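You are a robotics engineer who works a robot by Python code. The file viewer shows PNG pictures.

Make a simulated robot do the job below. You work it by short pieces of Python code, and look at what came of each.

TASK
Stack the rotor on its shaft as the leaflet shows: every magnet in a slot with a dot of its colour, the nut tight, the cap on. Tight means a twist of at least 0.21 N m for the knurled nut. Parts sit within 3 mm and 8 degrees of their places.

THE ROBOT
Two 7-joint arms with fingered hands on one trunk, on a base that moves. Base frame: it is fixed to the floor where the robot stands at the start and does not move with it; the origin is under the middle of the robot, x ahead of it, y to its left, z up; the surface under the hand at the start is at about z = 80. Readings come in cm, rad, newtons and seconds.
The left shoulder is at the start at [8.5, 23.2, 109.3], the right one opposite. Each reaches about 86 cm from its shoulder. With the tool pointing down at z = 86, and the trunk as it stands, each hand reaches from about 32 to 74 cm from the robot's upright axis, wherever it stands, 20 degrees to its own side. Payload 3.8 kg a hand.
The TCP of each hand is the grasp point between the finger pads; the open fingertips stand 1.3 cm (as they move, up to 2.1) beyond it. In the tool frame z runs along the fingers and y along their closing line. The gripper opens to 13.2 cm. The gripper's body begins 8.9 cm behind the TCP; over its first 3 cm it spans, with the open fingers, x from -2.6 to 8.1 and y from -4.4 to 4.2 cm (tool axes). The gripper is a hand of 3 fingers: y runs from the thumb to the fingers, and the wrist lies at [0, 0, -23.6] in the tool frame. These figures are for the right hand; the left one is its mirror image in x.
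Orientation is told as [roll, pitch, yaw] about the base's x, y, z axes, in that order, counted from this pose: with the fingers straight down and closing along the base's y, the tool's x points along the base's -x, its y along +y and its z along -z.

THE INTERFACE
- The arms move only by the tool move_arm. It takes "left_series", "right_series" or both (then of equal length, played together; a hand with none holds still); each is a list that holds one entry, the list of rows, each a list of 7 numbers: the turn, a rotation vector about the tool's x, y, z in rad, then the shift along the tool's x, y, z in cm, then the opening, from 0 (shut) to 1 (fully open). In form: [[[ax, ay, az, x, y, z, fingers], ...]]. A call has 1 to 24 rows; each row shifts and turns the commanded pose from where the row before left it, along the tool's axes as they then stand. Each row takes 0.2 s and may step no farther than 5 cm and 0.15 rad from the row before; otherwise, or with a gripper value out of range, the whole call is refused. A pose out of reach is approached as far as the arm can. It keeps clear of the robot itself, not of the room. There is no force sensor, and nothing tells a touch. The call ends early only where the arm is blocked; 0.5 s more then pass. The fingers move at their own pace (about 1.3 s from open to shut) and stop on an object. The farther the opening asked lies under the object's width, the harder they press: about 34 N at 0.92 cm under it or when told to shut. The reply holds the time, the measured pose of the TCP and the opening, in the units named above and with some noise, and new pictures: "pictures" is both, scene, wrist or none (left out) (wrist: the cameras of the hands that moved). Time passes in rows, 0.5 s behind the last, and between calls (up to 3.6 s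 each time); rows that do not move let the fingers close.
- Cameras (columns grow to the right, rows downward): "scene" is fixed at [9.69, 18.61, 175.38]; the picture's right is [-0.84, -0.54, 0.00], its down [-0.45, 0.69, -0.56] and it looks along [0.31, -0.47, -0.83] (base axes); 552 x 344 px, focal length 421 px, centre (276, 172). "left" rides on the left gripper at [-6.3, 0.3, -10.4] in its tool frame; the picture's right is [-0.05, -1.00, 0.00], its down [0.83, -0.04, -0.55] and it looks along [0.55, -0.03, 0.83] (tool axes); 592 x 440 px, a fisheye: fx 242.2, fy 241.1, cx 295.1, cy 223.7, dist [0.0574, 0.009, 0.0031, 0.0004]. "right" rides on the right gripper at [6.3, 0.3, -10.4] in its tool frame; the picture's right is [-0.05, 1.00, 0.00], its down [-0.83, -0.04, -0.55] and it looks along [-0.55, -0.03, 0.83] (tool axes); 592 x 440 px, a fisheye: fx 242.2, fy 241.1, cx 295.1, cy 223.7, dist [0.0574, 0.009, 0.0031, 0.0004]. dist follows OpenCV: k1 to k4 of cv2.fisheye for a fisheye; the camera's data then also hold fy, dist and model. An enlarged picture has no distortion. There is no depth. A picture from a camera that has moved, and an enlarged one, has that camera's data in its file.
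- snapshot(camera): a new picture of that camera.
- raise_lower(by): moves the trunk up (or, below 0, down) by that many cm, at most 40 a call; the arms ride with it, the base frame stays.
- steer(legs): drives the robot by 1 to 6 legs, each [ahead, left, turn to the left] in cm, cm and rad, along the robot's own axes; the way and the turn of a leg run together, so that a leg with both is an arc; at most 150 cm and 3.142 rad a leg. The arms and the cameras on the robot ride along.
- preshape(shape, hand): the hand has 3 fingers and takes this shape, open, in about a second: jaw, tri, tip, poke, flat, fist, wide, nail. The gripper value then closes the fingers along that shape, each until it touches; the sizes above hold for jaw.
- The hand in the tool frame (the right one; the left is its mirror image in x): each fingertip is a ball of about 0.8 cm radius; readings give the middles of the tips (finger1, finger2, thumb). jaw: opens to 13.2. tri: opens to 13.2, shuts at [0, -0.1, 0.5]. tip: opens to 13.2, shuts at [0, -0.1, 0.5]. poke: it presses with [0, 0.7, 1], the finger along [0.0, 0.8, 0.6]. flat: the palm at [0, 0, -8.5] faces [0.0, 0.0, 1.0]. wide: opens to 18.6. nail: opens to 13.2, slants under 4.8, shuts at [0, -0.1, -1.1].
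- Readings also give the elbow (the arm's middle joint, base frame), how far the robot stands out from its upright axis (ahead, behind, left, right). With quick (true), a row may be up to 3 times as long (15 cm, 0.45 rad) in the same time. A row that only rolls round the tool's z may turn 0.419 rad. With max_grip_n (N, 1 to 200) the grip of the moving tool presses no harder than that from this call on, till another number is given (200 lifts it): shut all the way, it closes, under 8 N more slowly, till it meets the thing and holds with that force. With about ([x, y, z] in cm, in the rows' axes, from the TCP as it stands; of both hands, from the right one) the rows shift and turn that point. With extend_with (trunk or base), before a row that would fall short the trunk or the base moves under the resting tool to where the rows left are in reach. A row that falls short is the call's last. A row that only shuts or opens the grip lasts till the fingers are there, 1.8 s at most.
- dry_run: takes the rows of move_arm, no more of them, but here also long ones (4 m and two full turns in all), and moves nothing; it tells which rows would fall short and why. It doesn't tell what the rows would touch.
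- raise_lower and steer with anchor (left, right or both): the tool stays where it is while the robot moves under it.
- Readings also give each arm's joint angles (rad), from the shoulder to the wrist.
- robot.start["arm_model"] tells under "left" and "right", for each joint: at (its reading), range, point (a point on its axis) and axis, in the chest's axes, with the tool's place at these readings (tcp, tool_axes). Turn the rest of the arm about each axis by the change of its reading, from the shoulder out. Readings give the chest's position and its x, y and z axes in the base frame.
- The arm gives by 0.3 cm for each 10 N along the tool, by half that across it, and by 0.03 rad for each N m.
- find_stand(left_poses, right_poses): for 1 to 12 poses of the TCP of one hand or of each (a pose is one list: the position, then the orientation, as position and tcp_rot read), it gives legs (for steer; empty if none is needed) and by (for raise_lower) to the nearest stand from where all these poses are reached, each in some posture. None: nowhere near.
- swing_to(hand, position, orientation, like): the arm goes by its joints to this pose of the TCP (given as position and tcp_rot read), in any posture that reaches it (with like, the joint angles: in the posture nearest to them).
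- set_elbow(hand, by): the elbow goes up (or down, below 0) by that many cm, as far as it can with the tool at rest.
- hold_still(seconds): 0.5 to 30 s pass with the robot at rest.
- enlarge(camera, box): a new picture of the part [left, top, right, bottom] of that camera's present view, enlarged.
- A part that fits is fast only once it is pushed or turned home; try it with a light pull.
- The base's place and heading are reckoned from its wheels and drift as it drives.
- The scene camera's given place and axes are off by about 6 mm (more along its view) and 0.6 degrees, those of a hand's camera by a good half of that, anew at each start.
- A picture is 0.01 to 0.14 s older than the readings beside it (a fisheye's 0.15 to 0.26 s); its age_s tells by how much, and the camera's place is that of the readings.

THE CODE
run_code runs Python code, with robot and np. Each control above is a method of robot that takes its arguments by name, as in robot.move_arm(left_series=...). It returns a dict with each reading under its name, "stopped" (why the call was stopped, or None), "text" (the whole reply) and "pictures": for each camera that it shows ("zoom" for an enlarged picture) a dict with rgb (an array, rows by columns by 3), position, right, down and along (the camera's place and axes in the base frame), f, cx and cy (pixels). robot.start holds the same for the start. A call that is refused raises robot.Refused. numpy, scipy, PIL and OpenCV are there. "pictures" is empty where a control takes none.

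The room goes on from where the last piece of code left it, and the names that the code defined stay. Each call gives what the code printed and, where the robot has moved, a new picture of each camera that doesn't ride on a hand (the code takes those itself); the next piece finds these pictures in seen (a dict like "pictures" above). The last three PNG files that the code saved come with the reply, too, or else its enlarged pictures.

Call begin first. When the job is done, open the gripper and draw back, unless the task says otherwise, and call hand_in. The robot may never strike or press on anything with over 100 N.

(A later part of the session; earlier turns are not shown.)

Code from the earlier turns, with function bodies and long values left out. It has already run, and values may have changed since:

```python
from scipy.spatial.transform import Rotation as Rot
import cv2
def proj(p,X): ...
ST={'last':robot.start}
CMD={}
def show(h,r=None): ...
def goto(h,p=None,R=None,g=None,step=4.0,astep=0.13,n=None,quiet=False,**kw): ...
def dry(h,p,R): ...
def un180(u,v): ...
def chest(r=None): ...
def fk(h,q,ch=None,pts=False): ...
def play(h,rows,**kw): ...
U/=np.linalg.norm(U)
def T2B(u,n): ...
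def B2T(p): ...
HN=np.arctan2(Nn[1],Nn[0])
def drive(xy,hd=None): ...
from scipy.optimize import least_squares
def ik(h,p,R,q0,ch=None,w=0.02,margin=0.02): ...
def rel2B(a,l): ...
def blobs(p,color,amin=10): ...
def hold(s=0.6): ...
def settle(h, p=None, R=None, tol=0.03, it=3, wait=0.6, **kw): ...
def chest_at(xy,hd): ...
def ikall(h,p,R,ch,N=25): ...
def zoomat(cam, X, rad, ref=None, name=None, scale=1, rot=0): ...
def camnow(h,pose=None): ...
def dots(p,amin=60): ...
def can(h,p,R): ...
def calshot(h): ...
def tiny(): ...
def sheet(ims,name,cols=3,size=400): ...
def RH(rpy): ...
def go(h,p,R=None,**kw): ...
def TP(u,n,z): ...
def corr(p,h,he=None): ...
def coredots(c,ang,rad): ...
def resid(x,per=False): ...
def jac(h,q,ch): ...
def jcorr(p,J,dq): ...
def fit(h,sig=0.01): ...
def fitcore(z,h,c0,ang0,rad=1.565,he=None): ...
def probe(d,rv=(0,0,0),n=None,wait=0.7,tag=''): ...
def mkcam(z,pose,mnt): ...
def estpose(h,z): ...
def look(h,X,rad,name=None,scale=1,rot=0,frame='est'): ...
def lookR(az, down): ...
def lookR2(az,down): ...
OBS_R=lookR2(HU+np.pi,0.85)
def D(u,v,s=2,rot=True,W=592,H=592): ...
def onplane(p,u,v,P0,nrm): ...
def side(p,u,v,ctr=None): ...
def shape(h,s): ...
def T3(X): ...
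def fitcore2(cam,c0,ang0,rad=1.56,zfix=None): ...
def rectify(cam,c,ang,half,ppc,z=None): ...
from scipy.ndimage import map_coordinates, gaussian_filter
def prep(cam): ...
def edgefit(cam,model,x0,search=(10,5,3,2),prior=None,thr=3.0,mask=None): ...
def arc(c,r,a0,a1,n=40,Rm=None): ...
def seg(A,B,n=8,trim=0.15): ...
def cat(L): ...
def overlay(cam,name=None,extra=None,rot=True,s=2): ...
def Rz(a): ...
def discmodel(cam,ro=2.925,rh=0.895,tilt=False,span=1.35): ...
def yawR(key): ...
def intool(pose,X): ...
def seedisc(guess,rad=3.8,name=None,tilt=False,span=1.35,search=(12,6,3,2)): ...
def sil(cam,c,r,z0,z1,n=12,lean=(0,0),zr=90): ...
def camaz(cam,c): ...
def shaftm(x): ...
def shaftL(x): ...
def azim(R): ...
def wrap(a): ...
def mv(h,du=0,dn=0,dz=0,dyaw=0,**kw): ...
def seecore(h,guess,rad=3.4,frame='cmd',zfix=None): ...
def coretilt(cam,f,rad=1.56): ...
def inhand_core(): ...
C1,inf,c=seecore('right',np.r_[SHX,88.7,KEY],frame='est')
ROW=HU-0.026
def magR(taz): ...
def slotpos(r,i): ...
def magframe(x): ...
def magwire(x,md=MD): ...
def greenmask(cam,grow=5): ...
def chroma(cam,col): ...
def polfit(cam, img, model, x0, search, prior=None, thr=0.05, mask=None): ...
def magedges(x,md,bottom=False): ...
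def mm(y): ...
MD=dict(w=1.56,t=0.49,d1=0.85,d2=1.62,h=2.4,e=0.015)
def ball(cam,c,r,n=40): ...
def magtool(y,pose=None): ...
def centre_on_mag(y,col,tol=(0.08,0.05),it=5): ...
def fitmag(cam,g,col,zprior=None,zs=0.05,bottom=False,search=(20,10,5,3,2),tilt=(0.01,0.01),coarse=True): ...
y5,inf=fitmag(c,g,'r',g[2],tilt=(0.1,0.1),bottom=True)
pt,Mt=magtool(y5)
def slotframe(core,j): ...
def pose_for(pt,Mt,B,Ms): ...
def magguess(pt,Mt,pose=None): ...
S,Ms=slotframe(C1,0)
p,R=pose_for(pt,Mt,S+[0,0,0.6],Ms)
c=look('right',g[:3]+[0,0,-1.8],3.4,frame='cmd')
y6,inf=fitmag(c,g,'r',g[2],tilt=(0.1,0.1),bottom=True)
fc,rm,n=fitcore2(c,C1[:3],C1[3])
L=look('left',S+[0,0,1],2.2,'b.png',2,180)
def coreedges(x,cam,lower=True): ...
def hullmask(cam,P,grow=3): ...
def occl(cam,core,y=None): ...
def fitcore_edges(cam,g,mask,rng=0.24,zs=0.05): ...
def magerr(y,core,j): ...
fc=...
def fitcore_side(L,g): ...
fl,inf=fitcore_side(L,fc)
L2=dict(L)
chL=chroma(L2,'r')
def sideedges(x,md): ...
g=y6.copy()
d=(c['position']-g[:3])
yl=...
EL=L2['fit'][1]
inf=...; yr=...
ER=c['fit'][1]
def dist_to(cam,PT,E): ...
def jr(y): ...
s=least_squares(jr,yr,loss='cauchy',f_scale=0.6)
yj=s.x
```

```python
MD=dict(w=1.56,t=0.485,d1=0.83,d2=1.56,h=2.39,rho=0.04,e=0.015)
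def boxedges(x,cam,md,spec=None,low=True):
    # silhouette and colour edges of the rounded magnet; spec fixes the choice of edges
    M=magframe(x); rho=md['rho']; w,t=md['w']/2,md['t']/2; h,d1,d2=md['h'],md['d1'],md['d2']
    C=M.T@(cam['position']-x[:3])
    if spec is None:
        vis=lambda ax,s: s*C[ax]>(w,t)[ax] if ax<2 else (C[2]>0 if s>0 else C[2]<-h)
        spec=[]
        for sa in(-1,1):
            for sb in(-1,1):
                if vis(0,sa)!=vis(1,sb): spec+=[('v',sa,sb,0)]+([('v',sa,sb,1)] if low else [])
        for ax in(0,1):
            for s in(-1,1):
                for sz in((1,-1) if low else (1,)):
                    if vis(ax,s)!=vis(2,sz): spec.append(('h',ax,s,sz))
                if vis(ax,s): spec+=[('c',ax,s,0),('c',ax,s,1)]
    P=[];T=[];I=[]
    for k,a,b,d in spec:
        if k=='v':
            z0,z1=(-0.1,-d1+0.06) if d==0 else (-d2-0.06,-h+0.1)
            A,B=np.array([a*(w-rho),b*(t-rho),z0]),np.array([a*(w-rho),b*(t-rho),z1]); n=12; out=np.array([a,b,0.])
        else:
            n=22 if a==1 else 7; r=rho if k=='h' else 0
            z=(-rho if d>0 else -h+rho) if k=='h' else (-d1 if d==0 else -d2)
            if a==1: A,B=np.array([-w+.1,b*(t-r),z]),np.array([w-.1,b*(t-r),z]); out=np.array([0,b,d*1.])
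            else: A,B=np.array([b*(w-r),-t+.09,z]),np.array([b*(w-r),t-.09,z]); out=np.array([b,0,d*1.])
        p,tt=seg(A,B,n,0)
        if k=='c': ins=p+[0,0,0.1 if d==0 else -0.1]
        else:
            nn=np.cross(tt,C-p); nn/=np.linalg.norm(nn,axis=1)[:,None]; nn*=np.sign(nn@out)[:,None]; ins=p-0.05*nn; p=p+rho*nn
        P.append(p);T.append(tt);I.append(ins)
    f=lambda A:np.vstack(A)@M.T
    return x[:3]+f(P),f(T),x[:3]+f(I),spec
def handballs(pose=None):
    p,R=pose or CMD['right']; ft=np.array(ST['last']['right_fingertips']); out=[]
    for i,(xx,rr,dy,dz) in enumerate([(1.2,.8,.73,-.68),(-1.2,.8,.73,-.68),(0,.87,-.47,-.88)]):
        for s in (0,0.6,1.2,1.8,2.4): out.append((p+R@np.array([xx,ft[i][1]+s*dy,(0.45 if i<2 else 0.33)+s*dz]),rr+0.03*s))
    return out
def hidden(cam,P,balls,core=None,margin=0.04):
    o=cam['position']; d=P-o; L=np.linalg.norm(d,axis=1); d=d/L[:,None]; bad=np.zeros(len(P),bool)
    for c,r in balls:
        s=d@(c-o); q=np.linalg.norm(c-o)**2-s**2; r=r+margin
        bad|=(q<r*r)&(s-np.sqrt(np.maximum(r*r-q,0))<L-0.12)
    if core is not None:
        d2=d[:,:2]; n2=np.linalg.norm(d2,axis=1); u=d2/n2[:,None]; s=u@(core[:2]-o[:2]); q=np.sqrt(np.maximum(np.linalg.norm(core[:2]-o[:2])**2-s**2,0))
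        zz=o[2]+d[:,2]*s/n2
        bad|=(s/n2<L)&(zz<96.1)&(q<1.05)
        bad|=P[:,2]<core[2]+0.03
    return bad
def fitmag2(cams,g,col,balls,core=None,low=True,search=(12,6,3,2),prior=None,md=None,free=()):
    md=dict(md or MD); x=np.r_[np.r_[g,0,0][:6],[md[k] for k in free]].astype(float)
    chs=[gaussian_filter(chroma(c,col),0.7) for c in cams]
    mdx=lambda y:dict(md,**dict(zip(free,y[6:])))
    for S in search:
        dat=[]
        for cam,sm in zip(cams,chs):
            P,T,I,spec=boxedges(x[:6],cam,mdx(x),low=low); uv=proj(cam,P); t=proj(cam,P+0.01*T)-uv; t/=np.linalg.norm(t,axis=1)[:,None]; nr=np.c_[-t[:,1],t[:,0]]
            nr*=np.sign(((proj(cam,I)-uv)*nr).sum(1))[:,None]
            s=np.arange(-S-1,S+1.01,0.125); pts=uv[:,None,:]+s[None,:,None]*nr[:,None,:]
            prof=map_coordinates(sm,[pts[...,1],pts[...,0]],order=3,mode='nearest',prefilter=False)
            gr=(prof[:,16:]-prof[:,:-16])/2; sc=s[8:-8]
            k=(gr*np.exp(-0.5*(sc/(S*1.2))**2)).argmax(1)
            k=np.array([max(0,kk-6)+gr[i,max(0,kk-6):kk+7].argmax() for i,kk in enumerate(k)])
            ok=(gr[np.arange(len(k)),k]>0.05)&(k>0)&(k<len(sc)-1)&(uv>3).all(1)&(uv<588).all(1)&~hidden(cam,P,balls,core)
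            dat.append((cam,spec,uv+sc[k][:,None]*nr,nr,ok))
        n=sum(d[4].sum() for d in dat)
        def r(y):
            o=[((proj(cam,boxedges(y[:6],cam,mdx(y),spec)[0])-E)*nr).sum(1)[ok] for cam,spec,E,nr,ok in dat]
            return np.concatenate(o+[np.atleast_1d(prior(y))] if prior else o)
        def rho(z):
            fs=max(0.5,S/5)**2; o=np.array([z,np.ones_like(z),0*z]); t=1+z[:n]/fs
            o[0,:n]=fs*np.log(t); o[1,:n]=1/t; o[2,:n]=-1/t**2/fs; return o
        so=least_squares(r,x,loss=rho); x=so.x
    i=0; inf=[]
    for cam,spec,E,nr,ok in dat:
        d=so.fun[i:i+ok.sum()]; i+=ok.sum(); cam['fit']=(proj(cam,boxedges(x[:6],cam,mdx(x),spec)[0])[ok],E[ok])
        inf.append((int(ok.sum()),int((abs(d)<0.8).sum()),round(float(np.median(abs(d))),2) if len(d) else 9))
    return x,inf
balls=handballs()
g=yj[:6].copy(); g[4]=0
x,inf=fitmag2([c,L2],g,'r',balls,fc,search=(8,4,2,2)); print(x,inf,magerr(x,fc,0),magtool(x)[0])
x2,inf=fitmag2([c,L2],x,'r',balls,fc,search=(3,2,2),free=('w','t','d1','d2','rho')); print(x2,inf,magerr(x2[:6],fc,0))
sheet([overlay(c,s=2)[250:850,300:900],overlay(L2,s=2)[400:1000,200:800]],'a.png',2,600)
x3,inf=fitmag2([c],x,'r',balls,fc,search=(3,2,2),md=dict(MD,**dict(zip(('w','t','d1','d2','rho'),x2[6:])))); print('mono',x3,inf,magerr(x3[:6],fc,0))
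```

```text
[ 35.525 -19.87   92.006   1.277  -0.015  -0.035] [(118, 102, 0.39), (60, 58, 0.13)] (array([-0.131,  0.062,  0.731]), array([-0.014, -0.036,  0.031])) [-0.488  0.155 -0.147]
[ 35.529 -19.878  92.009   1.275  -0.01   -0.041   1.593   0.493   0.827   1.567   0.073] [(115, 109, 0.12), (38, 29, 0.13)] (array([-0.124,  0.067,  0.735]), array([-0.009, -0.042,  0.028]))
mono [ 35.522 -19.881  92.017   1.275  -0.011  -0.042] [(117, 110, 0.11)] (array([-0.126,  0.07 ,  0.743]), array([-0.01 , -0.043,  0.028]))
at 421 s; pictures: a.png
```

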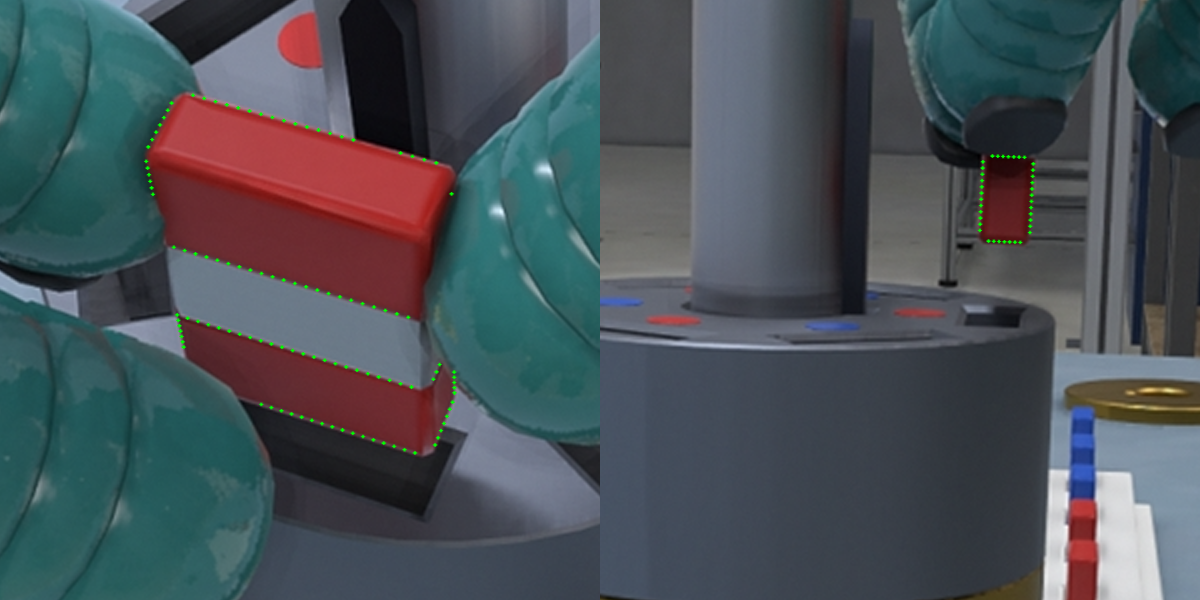

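```python
MD.update(w=1.593,t=0.493,d1=0.827,d2=1.567,rho=0.073,h=2.39)
HM={}   # magnet in hand
def measure(j,col,core,useL=True,verbose=True):
    g=magguess(HM['pt'],HM['Mt']); balls=handballs()
    c=look('right',g[:3]+[0,0,-1.8],3.4,frame='cmd')
    y,i1=fitmag2([c],g,col,balls,core,search=(8,4,2,2),prior=lambda y:[(y[2]-g[2])/0.15,(y[4]-g[4])/0.1])
    fc,i2=fitcore_edges(c,core,occl(c,core,y),zs=0.1)
    L=None
    if useL:
        S,Ms=slotframe(fc,j); L=look('left',(S+fc[:3])/2+[0,0,0.3],3.6); 
        fl,i3=fitcore_side(L,fc); L['position']=L['position']+(fc[:3]-fl)
        y2,i1=fitmag2([c,L],y,col,balls,fc,search=(6,3,2),prior=lambda y:[(y[2]-g[2])/0.15,(y[4]-g[4])/0.1])
        if verbose: print('     mono',magerr(y,fc,j)[0],'sidefit',i3['inl'])
        y=y2
    e,rv=magerr(y,fc,j); pt,Mt=magtool(y); sh=pt-HM['pt']; dr=Rot.from_matrix(HM['Mt'].T@Mt).as_rotvec()
    if verbose: print('  err t,r,h',e,'rot',rv,'| shift',sh,dr,'|',i1,i2['inl'],i2['peak'])
    return dict(y=y,fc=fc,e=e,rv=rv,pt=pt,Mt=Mt,c=c,L=L,sh=sh,dr=dr,i1=i1,i2=i2)
def align(j,col,core,hgt=0.15,it=8,useL=True):
    for k in range(it):
        hold(0.6); m=measure(j,col,core,useL); core=m['fc']
        if m['i1'][0][1]<55 or m['i2']['inl']<70: print('poor fit'); return m,False
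        HM.update(pt=m['pt'],Mt=m['Mt'])
        e,rv=m['e'],m['rv']
        if abs(e[0])<0.05 and abs(e[1])<0.04 and abs(e[2]-hgt)<0.12 and np.abs(rv).max()<0.02: return m,True
        S,Ms=slotframe(m['fc'],j)
        p,R=pose_for(m['pt'],m['Mt'],S+[0,0,hgt],Ms)
        if np.abs(rv).max()<0.012:
            R=CMD['right'][1]; d=Ms@(np.array([0,0,hgt])-e); p=CMD['right'][0]+d*(1 if k<2 else 0.8)
        goto('right',p,R,quiet=True,step=0.5)
    return m,False
HM.update(zip(('pt','Mt'),magtool(x2[:6])))
m,ok=align(0,'r',fc); print(ok)
def showm(m,name='a.png'):
    ims=[overlay(m['c'],s=2)[200:1000,200:1000]]
    if m['L'] is not None: ims.append(overlay(m['L'],s=2)[200:1000,200:1000])
    sheet(ims,name,2,600)
showm(m)
```

```text
mono [-0.134  0.082  0.76 ] sidefit 107
  err t,r,h [-0.129  0.073  0.742] rot [-0.009 -0.041  0.03 ] | shift [-0.006 -0.003  0.014] [0.001 0.001 0.001] | [(112, 108, 0.09), (38, 29, 0.18)] 177 1.89
     mono [ 0.035 -0.039  0.121] sidefit 105
  err t,r,h [ 0.043 -0.054  0.099] rot [0.005 0.001 0.008] | shift [-0.016  0.001  0.015] [0.005 0.001 0.002] | [(112, 103, 0.21), (62, 45, 0.48)] 165 1.94
     mono [-0.047  0.014  0.206] sidefit 109
  err t,r,h [-0.042  0.005  0.202] rot [0.004 0.001 0.008] | shift [ 0.005  0.002 -0.011] [-0.002 -0.    -0.001] | [(114, 91, 0.18), (59, 46, 0.36)] 162 1.81
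True
at 424 s; pictures: scene, a.png
```

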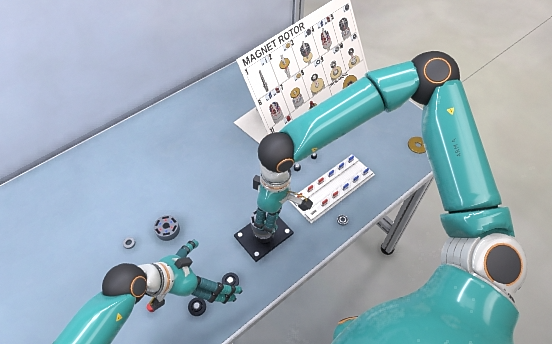

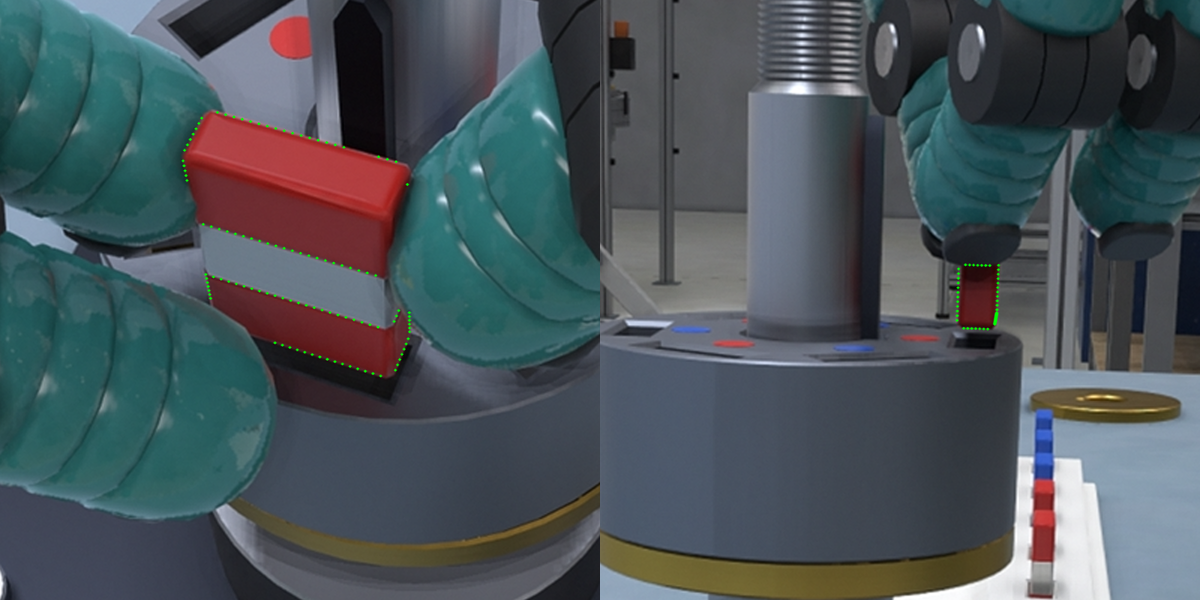

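```python
def stepdown(m,j,col,hgt,k=0.5,useL=False):
    S,Ms=slotframe(m['fc'],j); e=m['e']
    goto('right',CMD['right'][0]+Ms@np.array([-k*e[0],-k*e[1],hgt-e[2]]),quiet=True,step=0.15); hold(0.6)
    return measure(j,col,m['fc'],useL)
m=stepdown(m,0,'r',-0.22)
if abs(m['sh']).max()<0.1 and abs(m['dr']).max()<0.06: m=stepdown(m,0,'r',-0.65)
m['L']=look('left',C1[:3]+[-1,0,0.3],3.6); showm(m)
```

```text
err t,r,h [ 0.024 -0.007 -0.114] rot [ 0.006 -0.008  0.012] | shift [ 0.048 -0.009 -0.062] [ 0.002 -0.009  0.004] | [(97, 85, 0.12)] 156 1.96
  err t,r,h [ 0.014  0.01  -0.592] rot [-0.039 -0.015  0.011] | shift [ 0.071 -0.004 -0.052] [-0.043 -0.015  0.004] | [(86, 78, 0.12)] 138 1.76
at 427 s; pictures: scene, a.png
```

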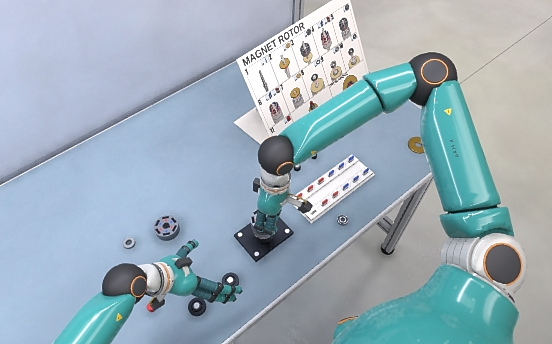

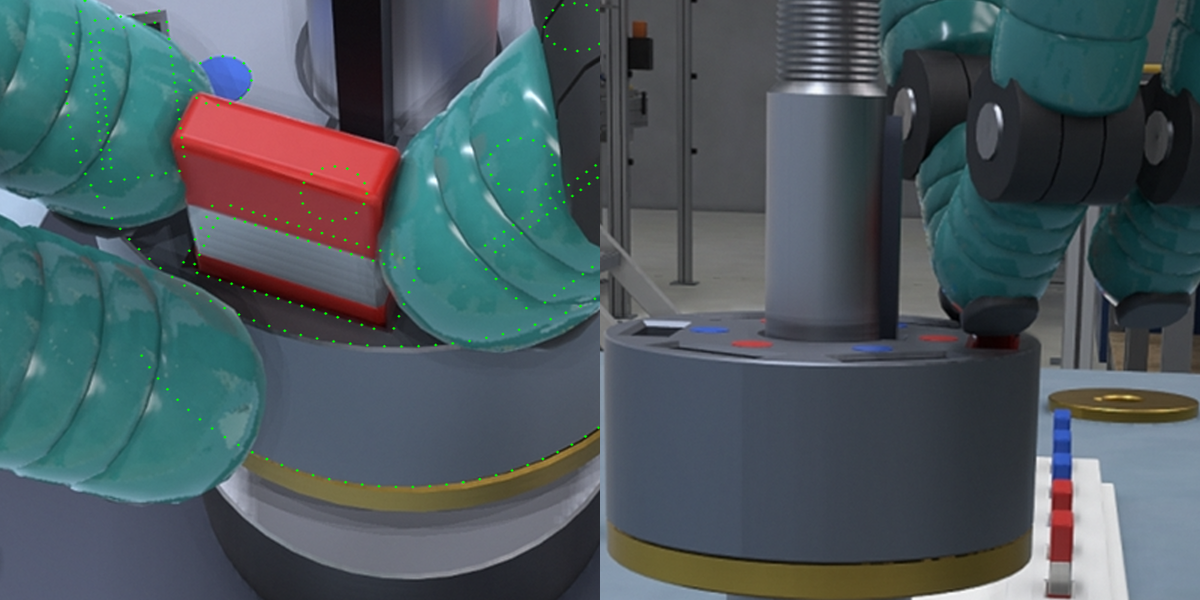

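```python
goto('right',g=0.16,quiet=True); hold(1.0)
c=look('right',C1[:3]+[-1.5,0.5,0],3.2,frame='cmd')
mv('right',dz=2.0,step=0.7); hold()
c2=look('right',C1[:3]+[-1.5,0.5,0],3.2,frame='cmd'); L=look('left',C1[:3]+[-1,0,0.3],3.6)
sheet([x['rgb'][::-1,::-1] for x in (c,c2,L)],'a.png',3,500)
```

```text
at 431 s; pictures: scene, a.png
```

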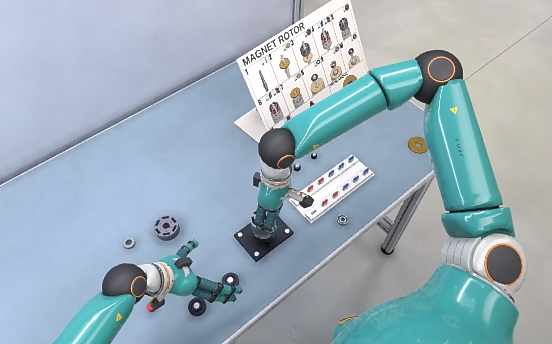

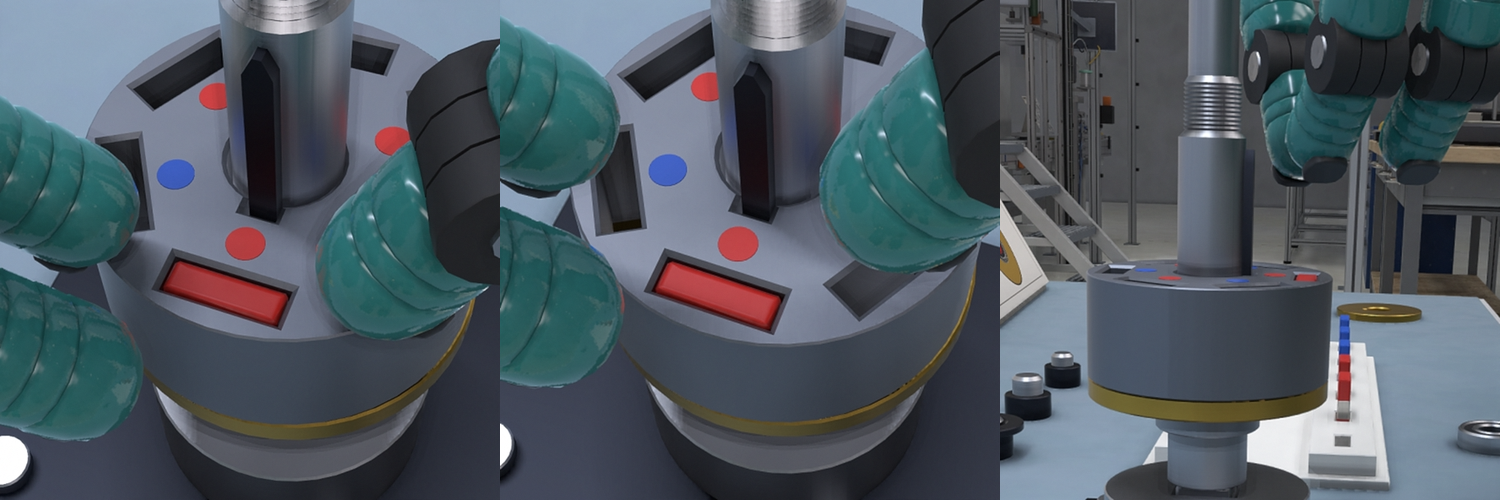

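```python
MT=np.array([-0.60,0.10,-0.02]); ZS=100.0
def relyaw(R): return (azim(R)-np.pi-HN+0.35)%(2*np.pi)-0.35
def travel(p,R,z=ZS,g=None):
    # up, across with the yaw kept inside the wrist's range, and stop above p
    p0,Ra=CMD['right']
    if p0[2]<z-0.05: go('right',np.r_[p0[:2],z],quiet=True,step=3)
    p0=CMD['right'][0]; p1=np.r_[p[:2],z]; y0,y1=relyaw(Ra),relyaw(R); n=int(np.ceil(abs(y1-y0)/2.0-1e-9)) or 1
    for k in range(1,n+1):
        Rk=R if k==n else RH((0,0,y0+(y1-y0)*k/n))
        go('right',p0+(p1-p0)*k/n,Rk,quiet=True,g=g)
def seemag(y,col,zp=82.75):
    c=look('right',y[:3]+[0,0,-0.6],2.4,frame='cmd')
    y0,_=fitmag(c,np.r_[y[:2],y[2],y[3]],col,y[2],zs=0.01,search=(16,8,4))
    y1,inf=fitmag2([c],y0,col,handballs(),core=None,low=False,search=(4,2,2),prior=lambda y:[(y[2]-zp)/0.08,y[4]/0.03,y[5]/0.03])
    return y1,inf,c
def pick(row,i):
    col='r' if i<3 else 'b'; m0=slotpos(row,i)+[0,0,0.13]; R=magR(ROW)
    travel(m0-R@MT,R,g=0.145)
    go('right',m0-R@MT+[0,0,1.9],quiet=True,step=3); hold()
    y,inf,c=seemag(np.r_[m0,ROW],col); print('hover',y,inf)
    assert inf[0][1]>50 and np.linalg.norm(y[:3]-m0)<0.5
    R=magR(y[3]); td=magframe(y[:4])[:,0]
    goto('right',y[:3]-R@MT+0.08*td+[0,0,1.2],R,quiet=True,step=1); mv('right',dz=-1.2,step=0.5); hold()
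    for k in range(6):
        y,inf,c=seemag(y,col,y[2]); p,R=CMD['right']; e=y[:3]-(p+R@MT); M=magframe(y[:4]); et=M.T@e
        print('  centre',et,y[3:]-[ROW,0,0],inf)
        assert inf[0][1]>45 and np.abs(et).max()<0.35
        if abs(et[0])<0.06 and abs(et[1])<0.06 and abs(et[2])<0.12: break
        goto('right',p+e*(0.8 if k else 1),quiet=True); hold()
    goto('right',g=0.07,max_grip_n=6,quiet=True); hold(0.8)
    mv('right',dz=2.5,step=0.4); hold(0.8)
    g=y.copy(); g[2]+=2.5; c=look('right',g[:3]+[0,0,-1.0],2.2,frame='cmd')
    y,inf=fitmag2([c],g,col,handballs(),search=(16,8,4,2,2),prior=lambda y:[(y[2]-g[2])/0.1,y[4]/0.1])
    HM.update(zip(('pt','Mt'),magtool(y))); HM['col']=col
    print('held',HM['pt'],y[3:]-[ROW,0,0],inf,'w',ST['last']['right_width'])
    assert inf[0][1]>70 and ST['last']['right_width']>1.0
    return c
mv('left',du=2)
c=pick(0,1); overlay(c,'a.png',s=1)
```

```text
hover [ 28.866 -35.841  82.693   1.243   0.013  -0.003] [(108, 104, 0.25)]
  centre [-0.02  -0.1   -0.059] [ 0.005  0.013 -0.008] [(106, 97, 0.13)]
  centre [ 0.12  -0.006  0.083] [0.    0.015 0.002] [(99, 88, 0.14)]
  centre [0.028 0.078 0.003] [ 0.003  0.013 -0.003] [(104, 97, 0.24)]
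  centre [0.02  0.087 0.026] [ 0.005  0.011 -0.006] [(106, 98, 0.24)]
  centre [-0.072 -0.065 -0.009] [ 0.006  0.016 -0.007] [(104, 93, 0.13)]
  centre [-0.002  0.018  0.007] [ 0.003  0.014 -0.002] [(104, 97, 0.13)]
held [-0.625  0.166 -0.003] [-0.051  0.002  0.055] [(94, 92, 0.23)] w 1.14
at 448 s; pictures: scene, a.png
```

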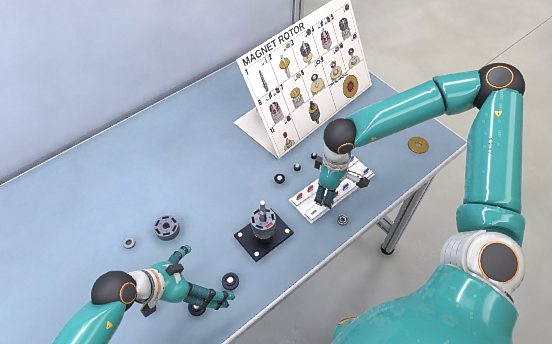

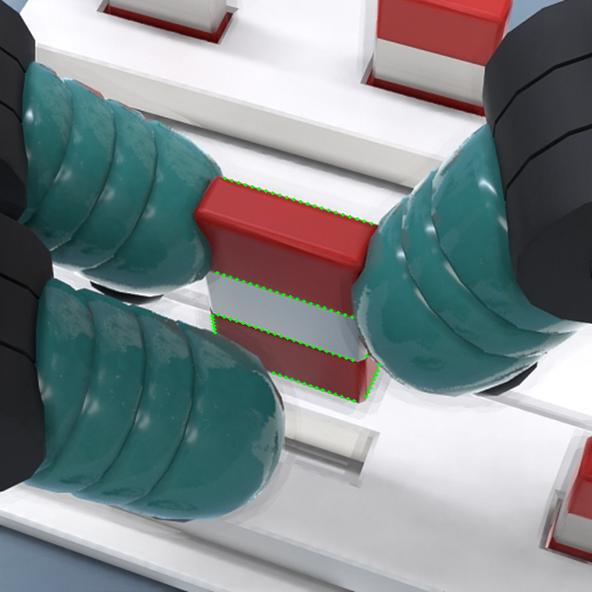

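```python
def handballs(pose=None):
    p,R=pose or CMD['right']; ft=np.array(ST['last']['right_fingertips']); out=[]
    for i,(xx,rr,dy,dz) in enumerate([(1.2,.8,.73,-.68),(-1.2,.68,.73,-.68),(0,.87,-.47,-.88)]):
        for s in (0,0.6,1.2,1.8,2.4): out.append((p+R@np.array([xx,ft[i][1]+s*dy,(0.45 if i<2 else 0.33)+s*dz]),rr+0.03*s))
    return out
def bring(j,core):
    assert (j%2==0)==(HM['col']=='r')
    S,Ms=slotframe(core,j); p,R=pose_for(HM['pt'],HM['Mt'],S+[0,0,0.8],Ms)
    travel(p+Ms[:,1]*1.0,R)
    go('right',p+Ms[:,1]*1.0+[0,0,1.5],R,quiet=True,step=2.5)
    go('right',p,R,quiet=True,step=0.8)
C1c=np.r_[C1[:2],88.85,C1[3]]
bring(2,C1c); hold(); print(ST['last']['right_joint angles'])
m=measure(2,'r',C1c,True); showm(m)
```

```text
[2.314, 0.998, -1.653, 1.747, -1.19, 1.428, 0.206]
     mono [0.011 0.006 0.874] sidefit 103
  err t,r,h [0.008 0.009 0.878] rot [ 0.006 -0.002  0.009] | shift [ 0.002 -0.023 -0.025] [ 0.006 -0.002  0.002] | [(102, 88, 0.22), (52, 28, 0.75)] 168 1.85
at 457 s; pictures: scene, a.png
```

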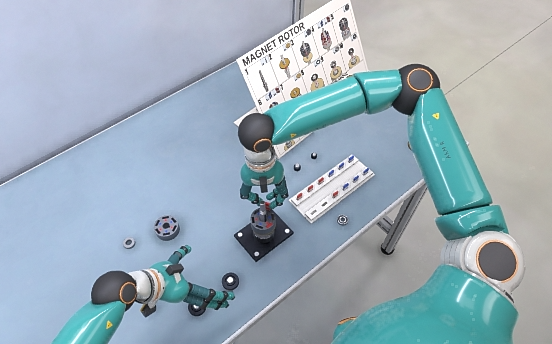

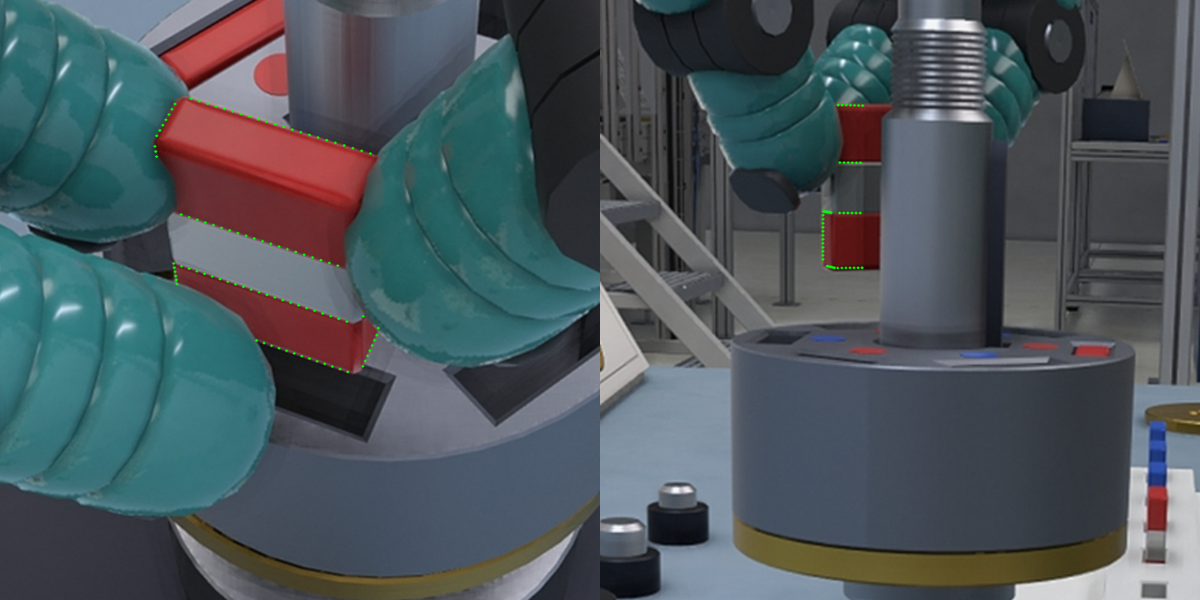

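```python
def insert(j,core):
    col=HM['col']
    m,ok=align(j,col,core,useL=False)
    if not ok and (abs(m['e'][0])>0.08 or abs(m['e'][1])>0.07): showm(m); raise RuntimeError('not aligned')
    m=stepdown(m,j,col,-0.25)
    if not(abs(m['sh']).max()<0.14 and abs(m['dr']).max()<0.07 and m['e'][2]<-0.08): showm(m); raise RuntimeError('caught')
    deep=-min(0.75,0.76+HM['pt'][2])
    m=stepdown(m,j,col,deep)
    if not(abs(m['sh']).max()<0.2 and m['e'][2]<-0.4): showm(m); raise RuntimeError('caught deep')
    goto('right',g=0.16,quiet=True); hold(0.8)
    mv('right',dz=2.0,step=0.7); hold()
    S,Ms=slotframe(m['fc'],j); c=look('right',(S+m['fc'][:3])/2,3.2,frame='cmd')
    g=np.r_[S-[0,0,0.1],np.arctan2(Ms[1,0],Ms[0,0])]
    uv=proj(c,np.array([g[:3]+Ms@[a,b,0] for a in(-.6,0,.6) for b in(-.1,.1)])).astype(int); uv2=proj(c,np.array([g[:3]+Ms@[a,-0.25,0.6] for a in(-.4,0,.4)])).astype(int)
    ch=chroma(c,col); print('seated colour',ch[uv[:,1],uv[:,0]].round(2),'above',ch[uv2[:,1],uv2[:,0]].round(2))
    return c
c1=insert(2,C1c)
c2=pick(0,2); bring(4,C1c); print(ST['last']['right_joint angles']); c3=insert(4,C1c)
sheet([c1['rgb'][::-1,::-1],overlay(c2,s=1),c3['rgb'][::-1,::-1]],'a.png',3,500)
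```

```text
err t,r,h [0.009 0.015 0.89 ] rot [ 0.006 -0.002  0.009] | shift [ 0.002 -0.022 -0.025] [ 0.006 -0.002  0.002] | [(102, 91, 0.21)] 172 1.81
  err t,r,h [-0.049  0.142  0.15 ] rot [0.018 0.009 0.002] | shift [-0.003  0.001 -0.005] [ 0.012  0.011 -0.007] | [(102, 75, 0.36)] 144 1.62
  err t,r,h [0.045 0.005 0.161] rot [-0.001 -0.003  0.005] | shift [ 0.003 -0.    -0.006] [-0.001 -0.003  0.005] | [(103, 75, 0.35)] 180 1.85
  err t,r,h [ 0.025  0.046 -0.151] rot [-0.014 -0.008  0.006] | shift [ 0.068 -0.004 -0.087] [-0.013 -0.005  0.006] | [(82, 77, 0.13)] 155 1.68
  err t,r,h [-0.271  0.084 -0.6  ] rot [ 0.03   0.127 -0.082] | shift [ 0.08   0.028 -0.152] [ 0.031  0.129 -0.082] | [(73, 71, 0.25)] 148 1.7
seated colour [0.61 0.71 0.55 0.54 0.52 0.5 ] above [-0.06  0.55 -0.05]
hover [ 27.741 -39.332  82.735   1.246   0.011  -0.001] [(106, 102, 0.25)]
  centre [ 0.046 -0.053  0.023] [-0.     0.015  0.004] [(104, 95, 0.13)]
held [-0.68   0.097 -0.026] [-0.051  0.015  0.025] [(102, 98, 0.24)] w 0.92
Traceback (most recent call last):
  File "code84", line 18, in <module>
    c2=pick(0,2); bring(4,C1c); print(ST['last']['right_joint angles']); c3=insert(4,C1c)
  File "code82", line 36, in pick
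    assert inf[0][1]>70 and ST['last']['right_width']>1.0
           ^^^^^^^^^^^^^^^^^^^^^^^^^^^^^^^^^^^^^^^^^^^^^^
AssertionError
at 482 s; pictures: scene, 876_zoom.png, 880_zoom.png, 885_zoom.png
```

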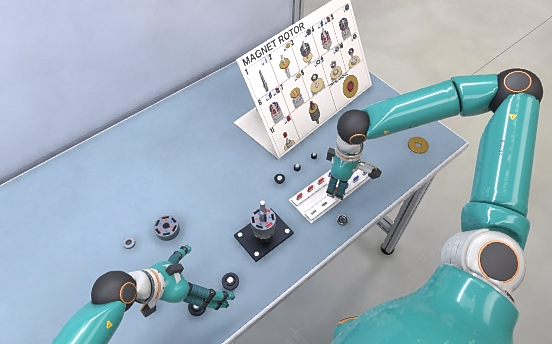

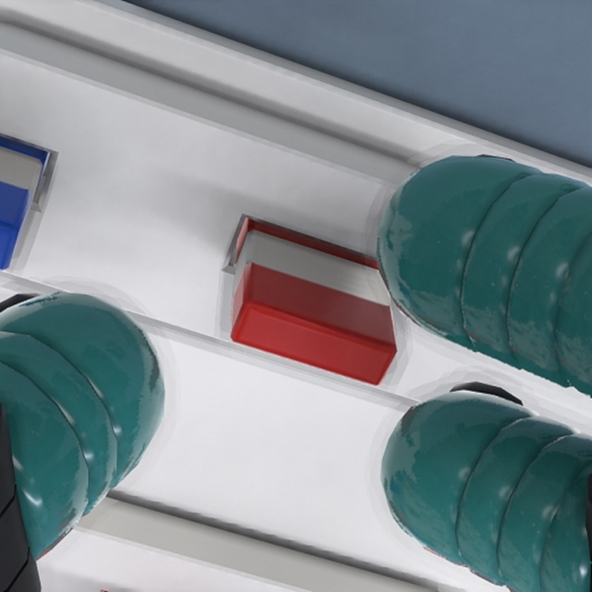

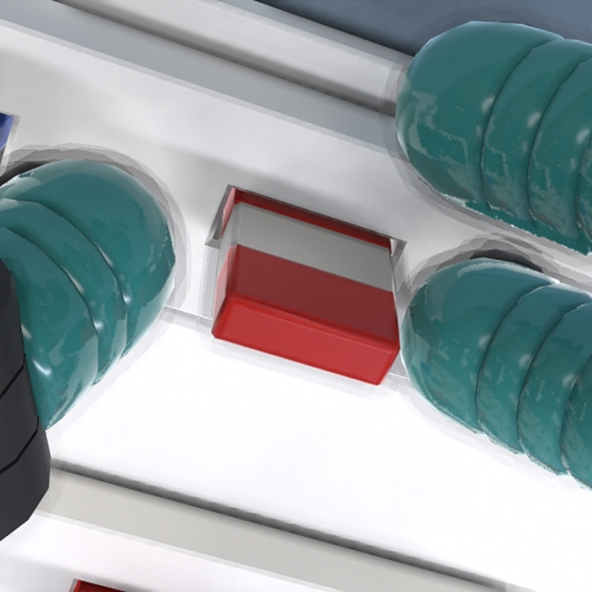

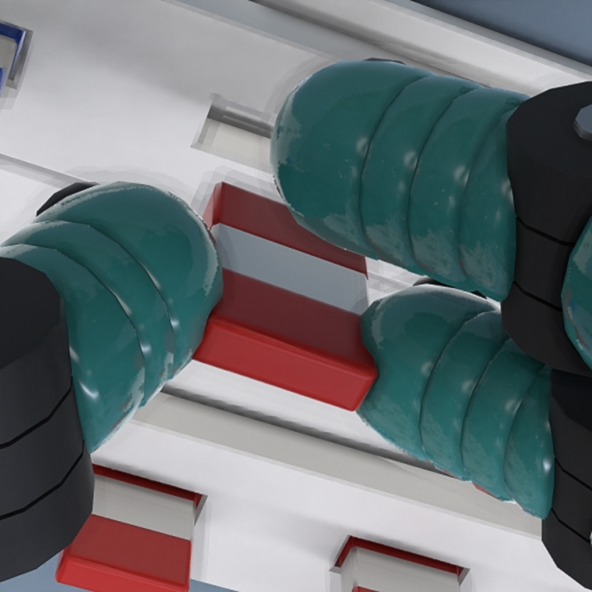

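```python
hold(2.0); print(ST['last']['right_width'],ST['last']['right_fingertips'])
g=magguess(HM['pt'],HM['Mt']); c=look('right',g[:3]+[0,0,-1.0],2.2,frame='cmd')
y,inf=fitmag2([c],g,'r',handballs(),search=(8,4,2,2),prior=lambda y:[(y[2]-g[2])/0.1,y[4]/0.1]); print(magtool(y)[0],y[3:]-g[3:],inf)
sheet([c1['rgb'][::-1,::-1],overlay(c,s=1)],'a.png',2,592)
```

```text
0.93 [[1.18, 0.81, 0.43], [-1.21, 1.4, 0.65], [0.02, -1.35, 0.41]]
[-0.703  0.148 -0.008] [0.002 0.004 0.045] [(93, 91, 0.24)]
at 484 s; pictures: scene, a.png
```

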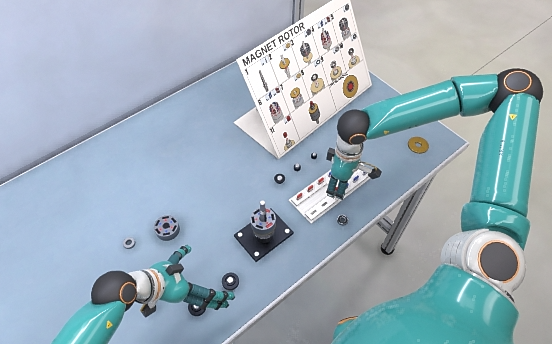

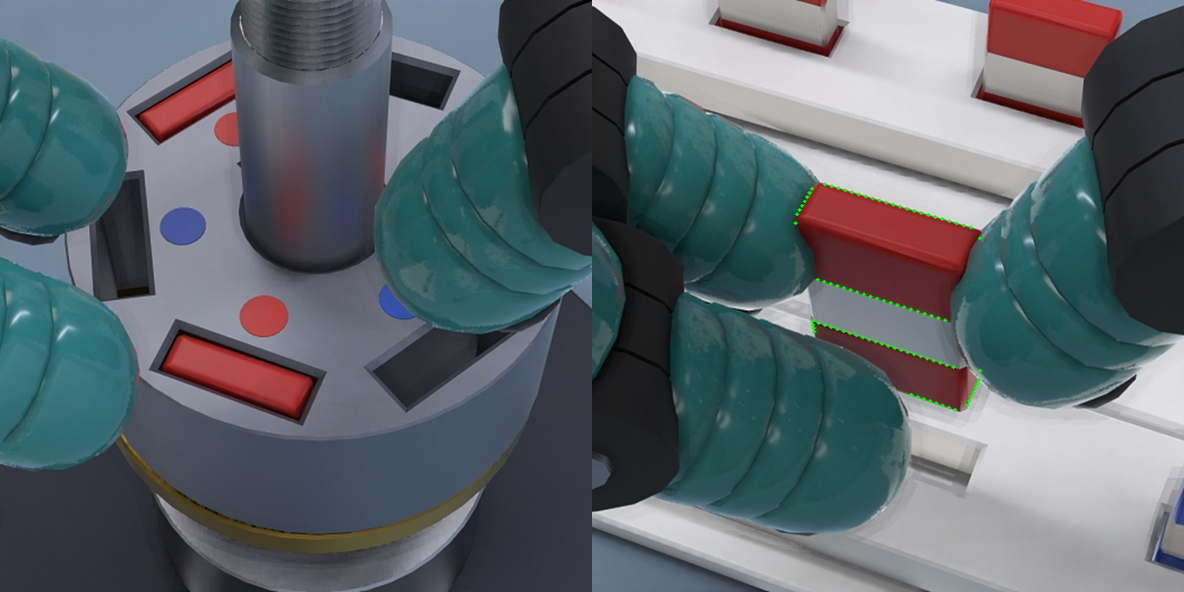

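```python
HM.update(zip(('pt','Mt'),magtool(y)))
import inspect
def pick(row,i):
    col='r' if i<3 else 'b'; m0=slotpos(row,i)+[0,0,0.11]; R=magR(ROW)
    travel(m0-R@MT,R,g=0.145)
    go('right',m0-R@MT+[0,0,1.9],quiet=True,step=3); hold()
    y,inf,c=seemag(np.r_[m0,ROW],col); print('hover',y,inf)
    if not(inf[0][1]>50 and np.linalg.norm(y[:3]-m0)<0.5): overlay(c,'a.png'); raise RuntimeError('hover fit')
    R=magR(y[3]); td=magframe(y[:4])[:,0]
    goto('right',y[:3]-R@MT+0.08*td+[0,0,1.2],R,quiet=True,step=1); mv('right',dz=-1.2,step=0.5); hold()
    for k in range(7):
        y,inf,c=seemag(y,col,y[2]); p,R=CMD['right']; e=y[:3]-(p+R@MT); M=magframe(y[:4]); et=M.T@e
        print('  centre',et,inf)
        if not(inf[0][1]>45 and np.abs(et).max()<0.35): overlay(c,'a.png'); raise RuntimeError('centre fit')
        if (abs(et[0])<0.07 and abs(et[1])<0.07 and abs(et[2])<0.12) or k==6: break
        goto('right',p+e*(0.7 if k else 0.9),quiet=True); hold()
    goto('right',g=0.075,max_grip_n=6,quiet=True); hold(1.5)
    mv('right',dz=2.5,step=0.4); hold(1.5)
    g=y.copy(); g[2]+=2.5; c=look('right',g[:3]+[0,0,-1.0],2.2,frame='cmd')
    y,inf=fitmag2([c],g,col,handballs(),search=(16,8,4,2,2),prior=lambda y:[(y[2]-g[2])/0.1,y[4]/0.1])
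    HM.update(zip(('pt','Mt'),magtool(y))); HM['col']=col; ft=ST['last']['right_fingertips']
    print('held',HM['pt'],y[3:]-[ROW,0,0],inf,'w',ST['last']['right_width'],ft[1][1]-ft[2][1])
    if not(inf[0][1]>65 and ft[1][1]-ft[2][1]>2.5 and np.abs(HM['pt']-MT).max()<0.3): overlay(c,'a.png'); raise RuntimeError('held fit')
    return c
bring(4,C1c); print(ST['last']['right_joint angles']); hold(); m=measure(4,'r',C1c,True); showm(m,'b.png')
c3=insert(4,C1c); overlay(c3,'a.png',s=1)
```

```text
[2.218, 0.871, -1.463, 1.772, -1.363, 1.527, -1.686]
     mono [ 0.051 -0.153  0.883] sidefit 116
  err t,r,h [ 0.062 -0.179  0.835] rot [ 0.014 -0.065  0.056] | shift [ 0.001 -0.149  0.073] [ 0.014 -0.065  0.053] | [(118, 106, 0.14), (110, 84, 0.36)] 177 1.71
  err t,r,h [ 0.096 -0.158  0.839] rot [ 0.01  -0.068  0.052] | shift [ 0.037 -0.149  0.026] [ 0.01  -0.068  0.054] | [(118, 113, 0.12)] 122 1.64
  err t,r,h [-0.088  0.026  0.16 ] rot [0.017 0.005 0.002] | shift [-0.015  0.002  0.001] [ 0.017  0.005 -0.007] | [(121, 91, 0.26)] 151 1.68
  err t,r,h [ 0.022 -0.07   0.186] rot [-0.001 -0.    -0.003] | shift [-0.01  -0.002  0.021] [-0.001 -0.     0.001] | [(121, 98, 0.25)] 159 1.69
  err t,r,h [0.029 0.033 0.169] rot [ 0.002  0.001 -0.005] | shift [-0.     0.003 -0.009] [ 0.003  0.001 -0.002] | [(120, 92, 0.25)] 152 1.67
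  err t,r,h [ 0.032  0.058 -0.187] rot [-0.027 -0.014  0.01 ] | shift [ 0.085 -0.008 -0.09 ] [-0.029 -0.016  0.014] | [(93, 86, 0.12)] 140 1.6
  err t,r,h [-0.222  0.065 -0.596] rot [-0.05   0.093 -0.06 ] | shift [ 0.137  0.027 -0.174] [-0.052  0.092 -0.057] | [(86, 78, 0.13)] 129 1.63
seated colour [0.6  0.65 0.58 0.59 0.57 0.57] above [-0.09  0.58 -0.08]
at 507 s; pictures: scene, b.png, a.png
```

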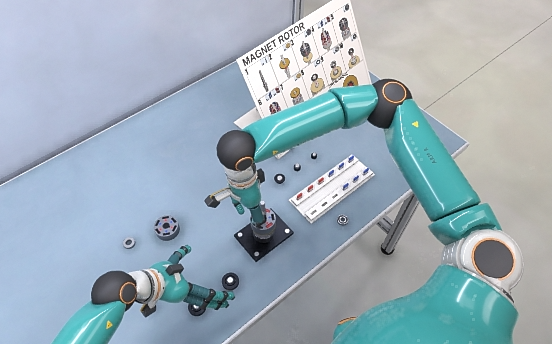

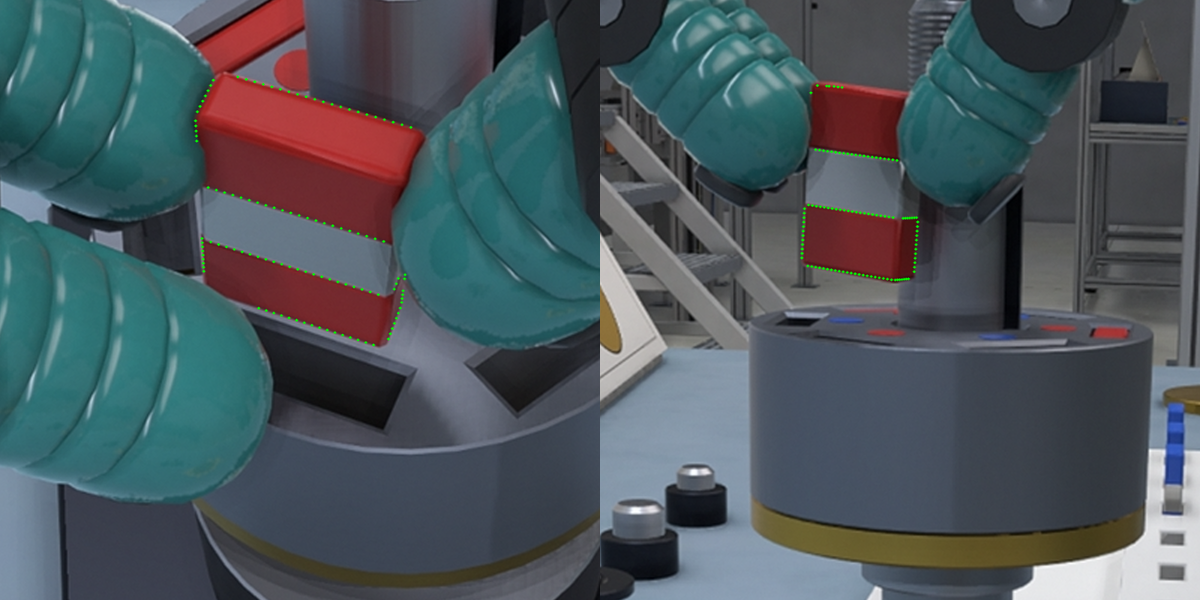

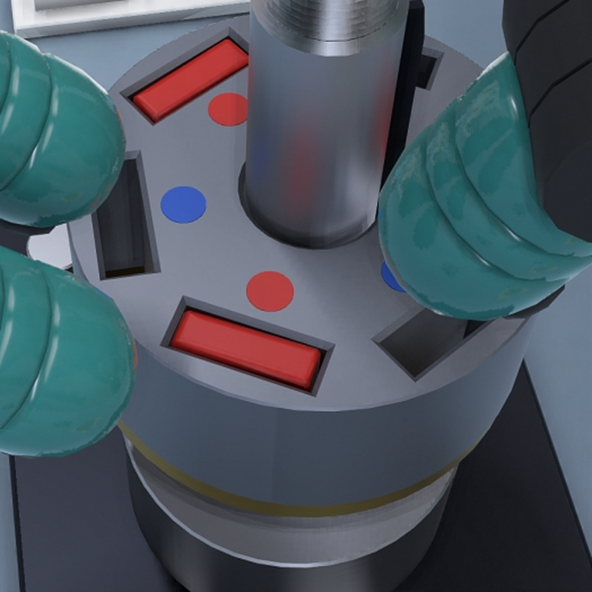

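```python
c2=pick(0,3); bring(1,C1c); hold(); m=measure(1,'b',C1c,True); showm(m,'b.png')
c3=insert(1,C1c)
sheet([overlay(c2,s=1),c3['rgb'][::-1,::-1]],'a.png',2,500)
```

```text
hover [ 26.59  -42.825  82.583   1.24    0.006  -0.008] [(93, 89, 0.13)]
  centre [-0.158 -0.056  0.051] [(99, 92, 0.12)]
  centre [-0.014 -0.018 -0.021] [(102, 95, 0.11)]
held [-0.666  0.172 -0.019] [-0.055  0.011  0.072] [(100, 99, 0.13)] w 1.33 2.65
     mono [ 0.018 -0.115  0.749] sidefit 66
  err t,r,h [ 0.071 -0.122  0.732] rot [ 0.005 -0.04   0.03 ] | shift [ 0.021 -0.032  0.039] [ 0.005 -0.04   0.029] | [(86, 83, 0.1), (80, 58, 0.34)] 112 1.52
  err t,r,h [ 0.036 -0.076  0.764] rot [ 0.002 -0.036  0.028] | shift [ 0.072 -0.033  0.016] [ 0.002 -0.036  0.027] | [(105, 93, 0.14)] 105 1.49
  err t,r,h [0.109 0.118 0.166] rot [ 0.007 -0.012  0.01 ] | shift [-0.022 -0.04   0.045] [ 0.007 -0.012  0.008] | [(113, 88, 0.24)] 96 1.44
  err t,r,h [-0.176  0.002  0.135] rot [ 0.015  0.04  -0.005] | shift [-0.076  0.04   0.129] [ 0.015  0.04  -0.003] | [(113, 96, 0.35)] 117 1.53
  err t,r,h [-0.034  0.066  0.254] rot [ 0.     0.004 -0.   ] | shift [ 0.006  0.005 -0.016] [ 0.     0.004 -0.002] | [(112, 98, 0.35)] 158 1.65
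  err t,r,h [0.065 0.059 0.167] rot [-0.003  0.004  0.   ] | shift [ 0.01  -0.003 -0.005] [-0.004 -0.    -0.   ] | [(113, 104, 0.26)] 163 1.71
  err t,r,h [ 0.053 -0.04   0.169] rot [-0.006 -0.001  0.005] | shift [ 0.01  -0.001 -0.011] [-0.003 -0.005  0.005] | [(112, 101, 0.15)] 173 1.86
Traceback (most recent call last):
  File "code79", line 7, in measure
    fc,i2=fitcore_edges(c,core,occl(c,core,y),zs=0.1)
          ~~~~~~~~~~~~~^^^^^^^^^^^^^^^^^^^^^^^^^^^^^^
  File "code76", line 35, in fitcore_edges
    x,inf=edgefit(cam,lambda x:coreedges(x,cam),g2,search=(2.5,2,1.5),prior=lambda x:[(x[2]-g[2])/zs,(x[3]-g[3])/0.005],thr=2.0,mask=mask)
          ~~~~~~~^^^^^^^^^^^^^^^^^^^^^^^^^^^^^^^^^^^^^^^^^^^^^^^^^^^^^^^^^^^^^^^^^^^^^^^^^^^^^^^^^^^^^^^^^^^^^^^^^^^^^^^^^^^^^^^^^^^^^^^^^
  File "code54", line 21, in edgefit
    so=least_squares(r,x,loss='cauchy',f_scale=max(0.6,S/5)); x=so.x
  File "code54", line 19, in r
    d=((proj(cam,model(y)[0])-E)*nr).sum(1)[ok]
        ~~~~~~~~~~~~~~~~~~~~~^~
ValueError: operands could not be broadcast together with shapes (672,2) (688,2)
at 542 s; pictures: scene, b.png
```

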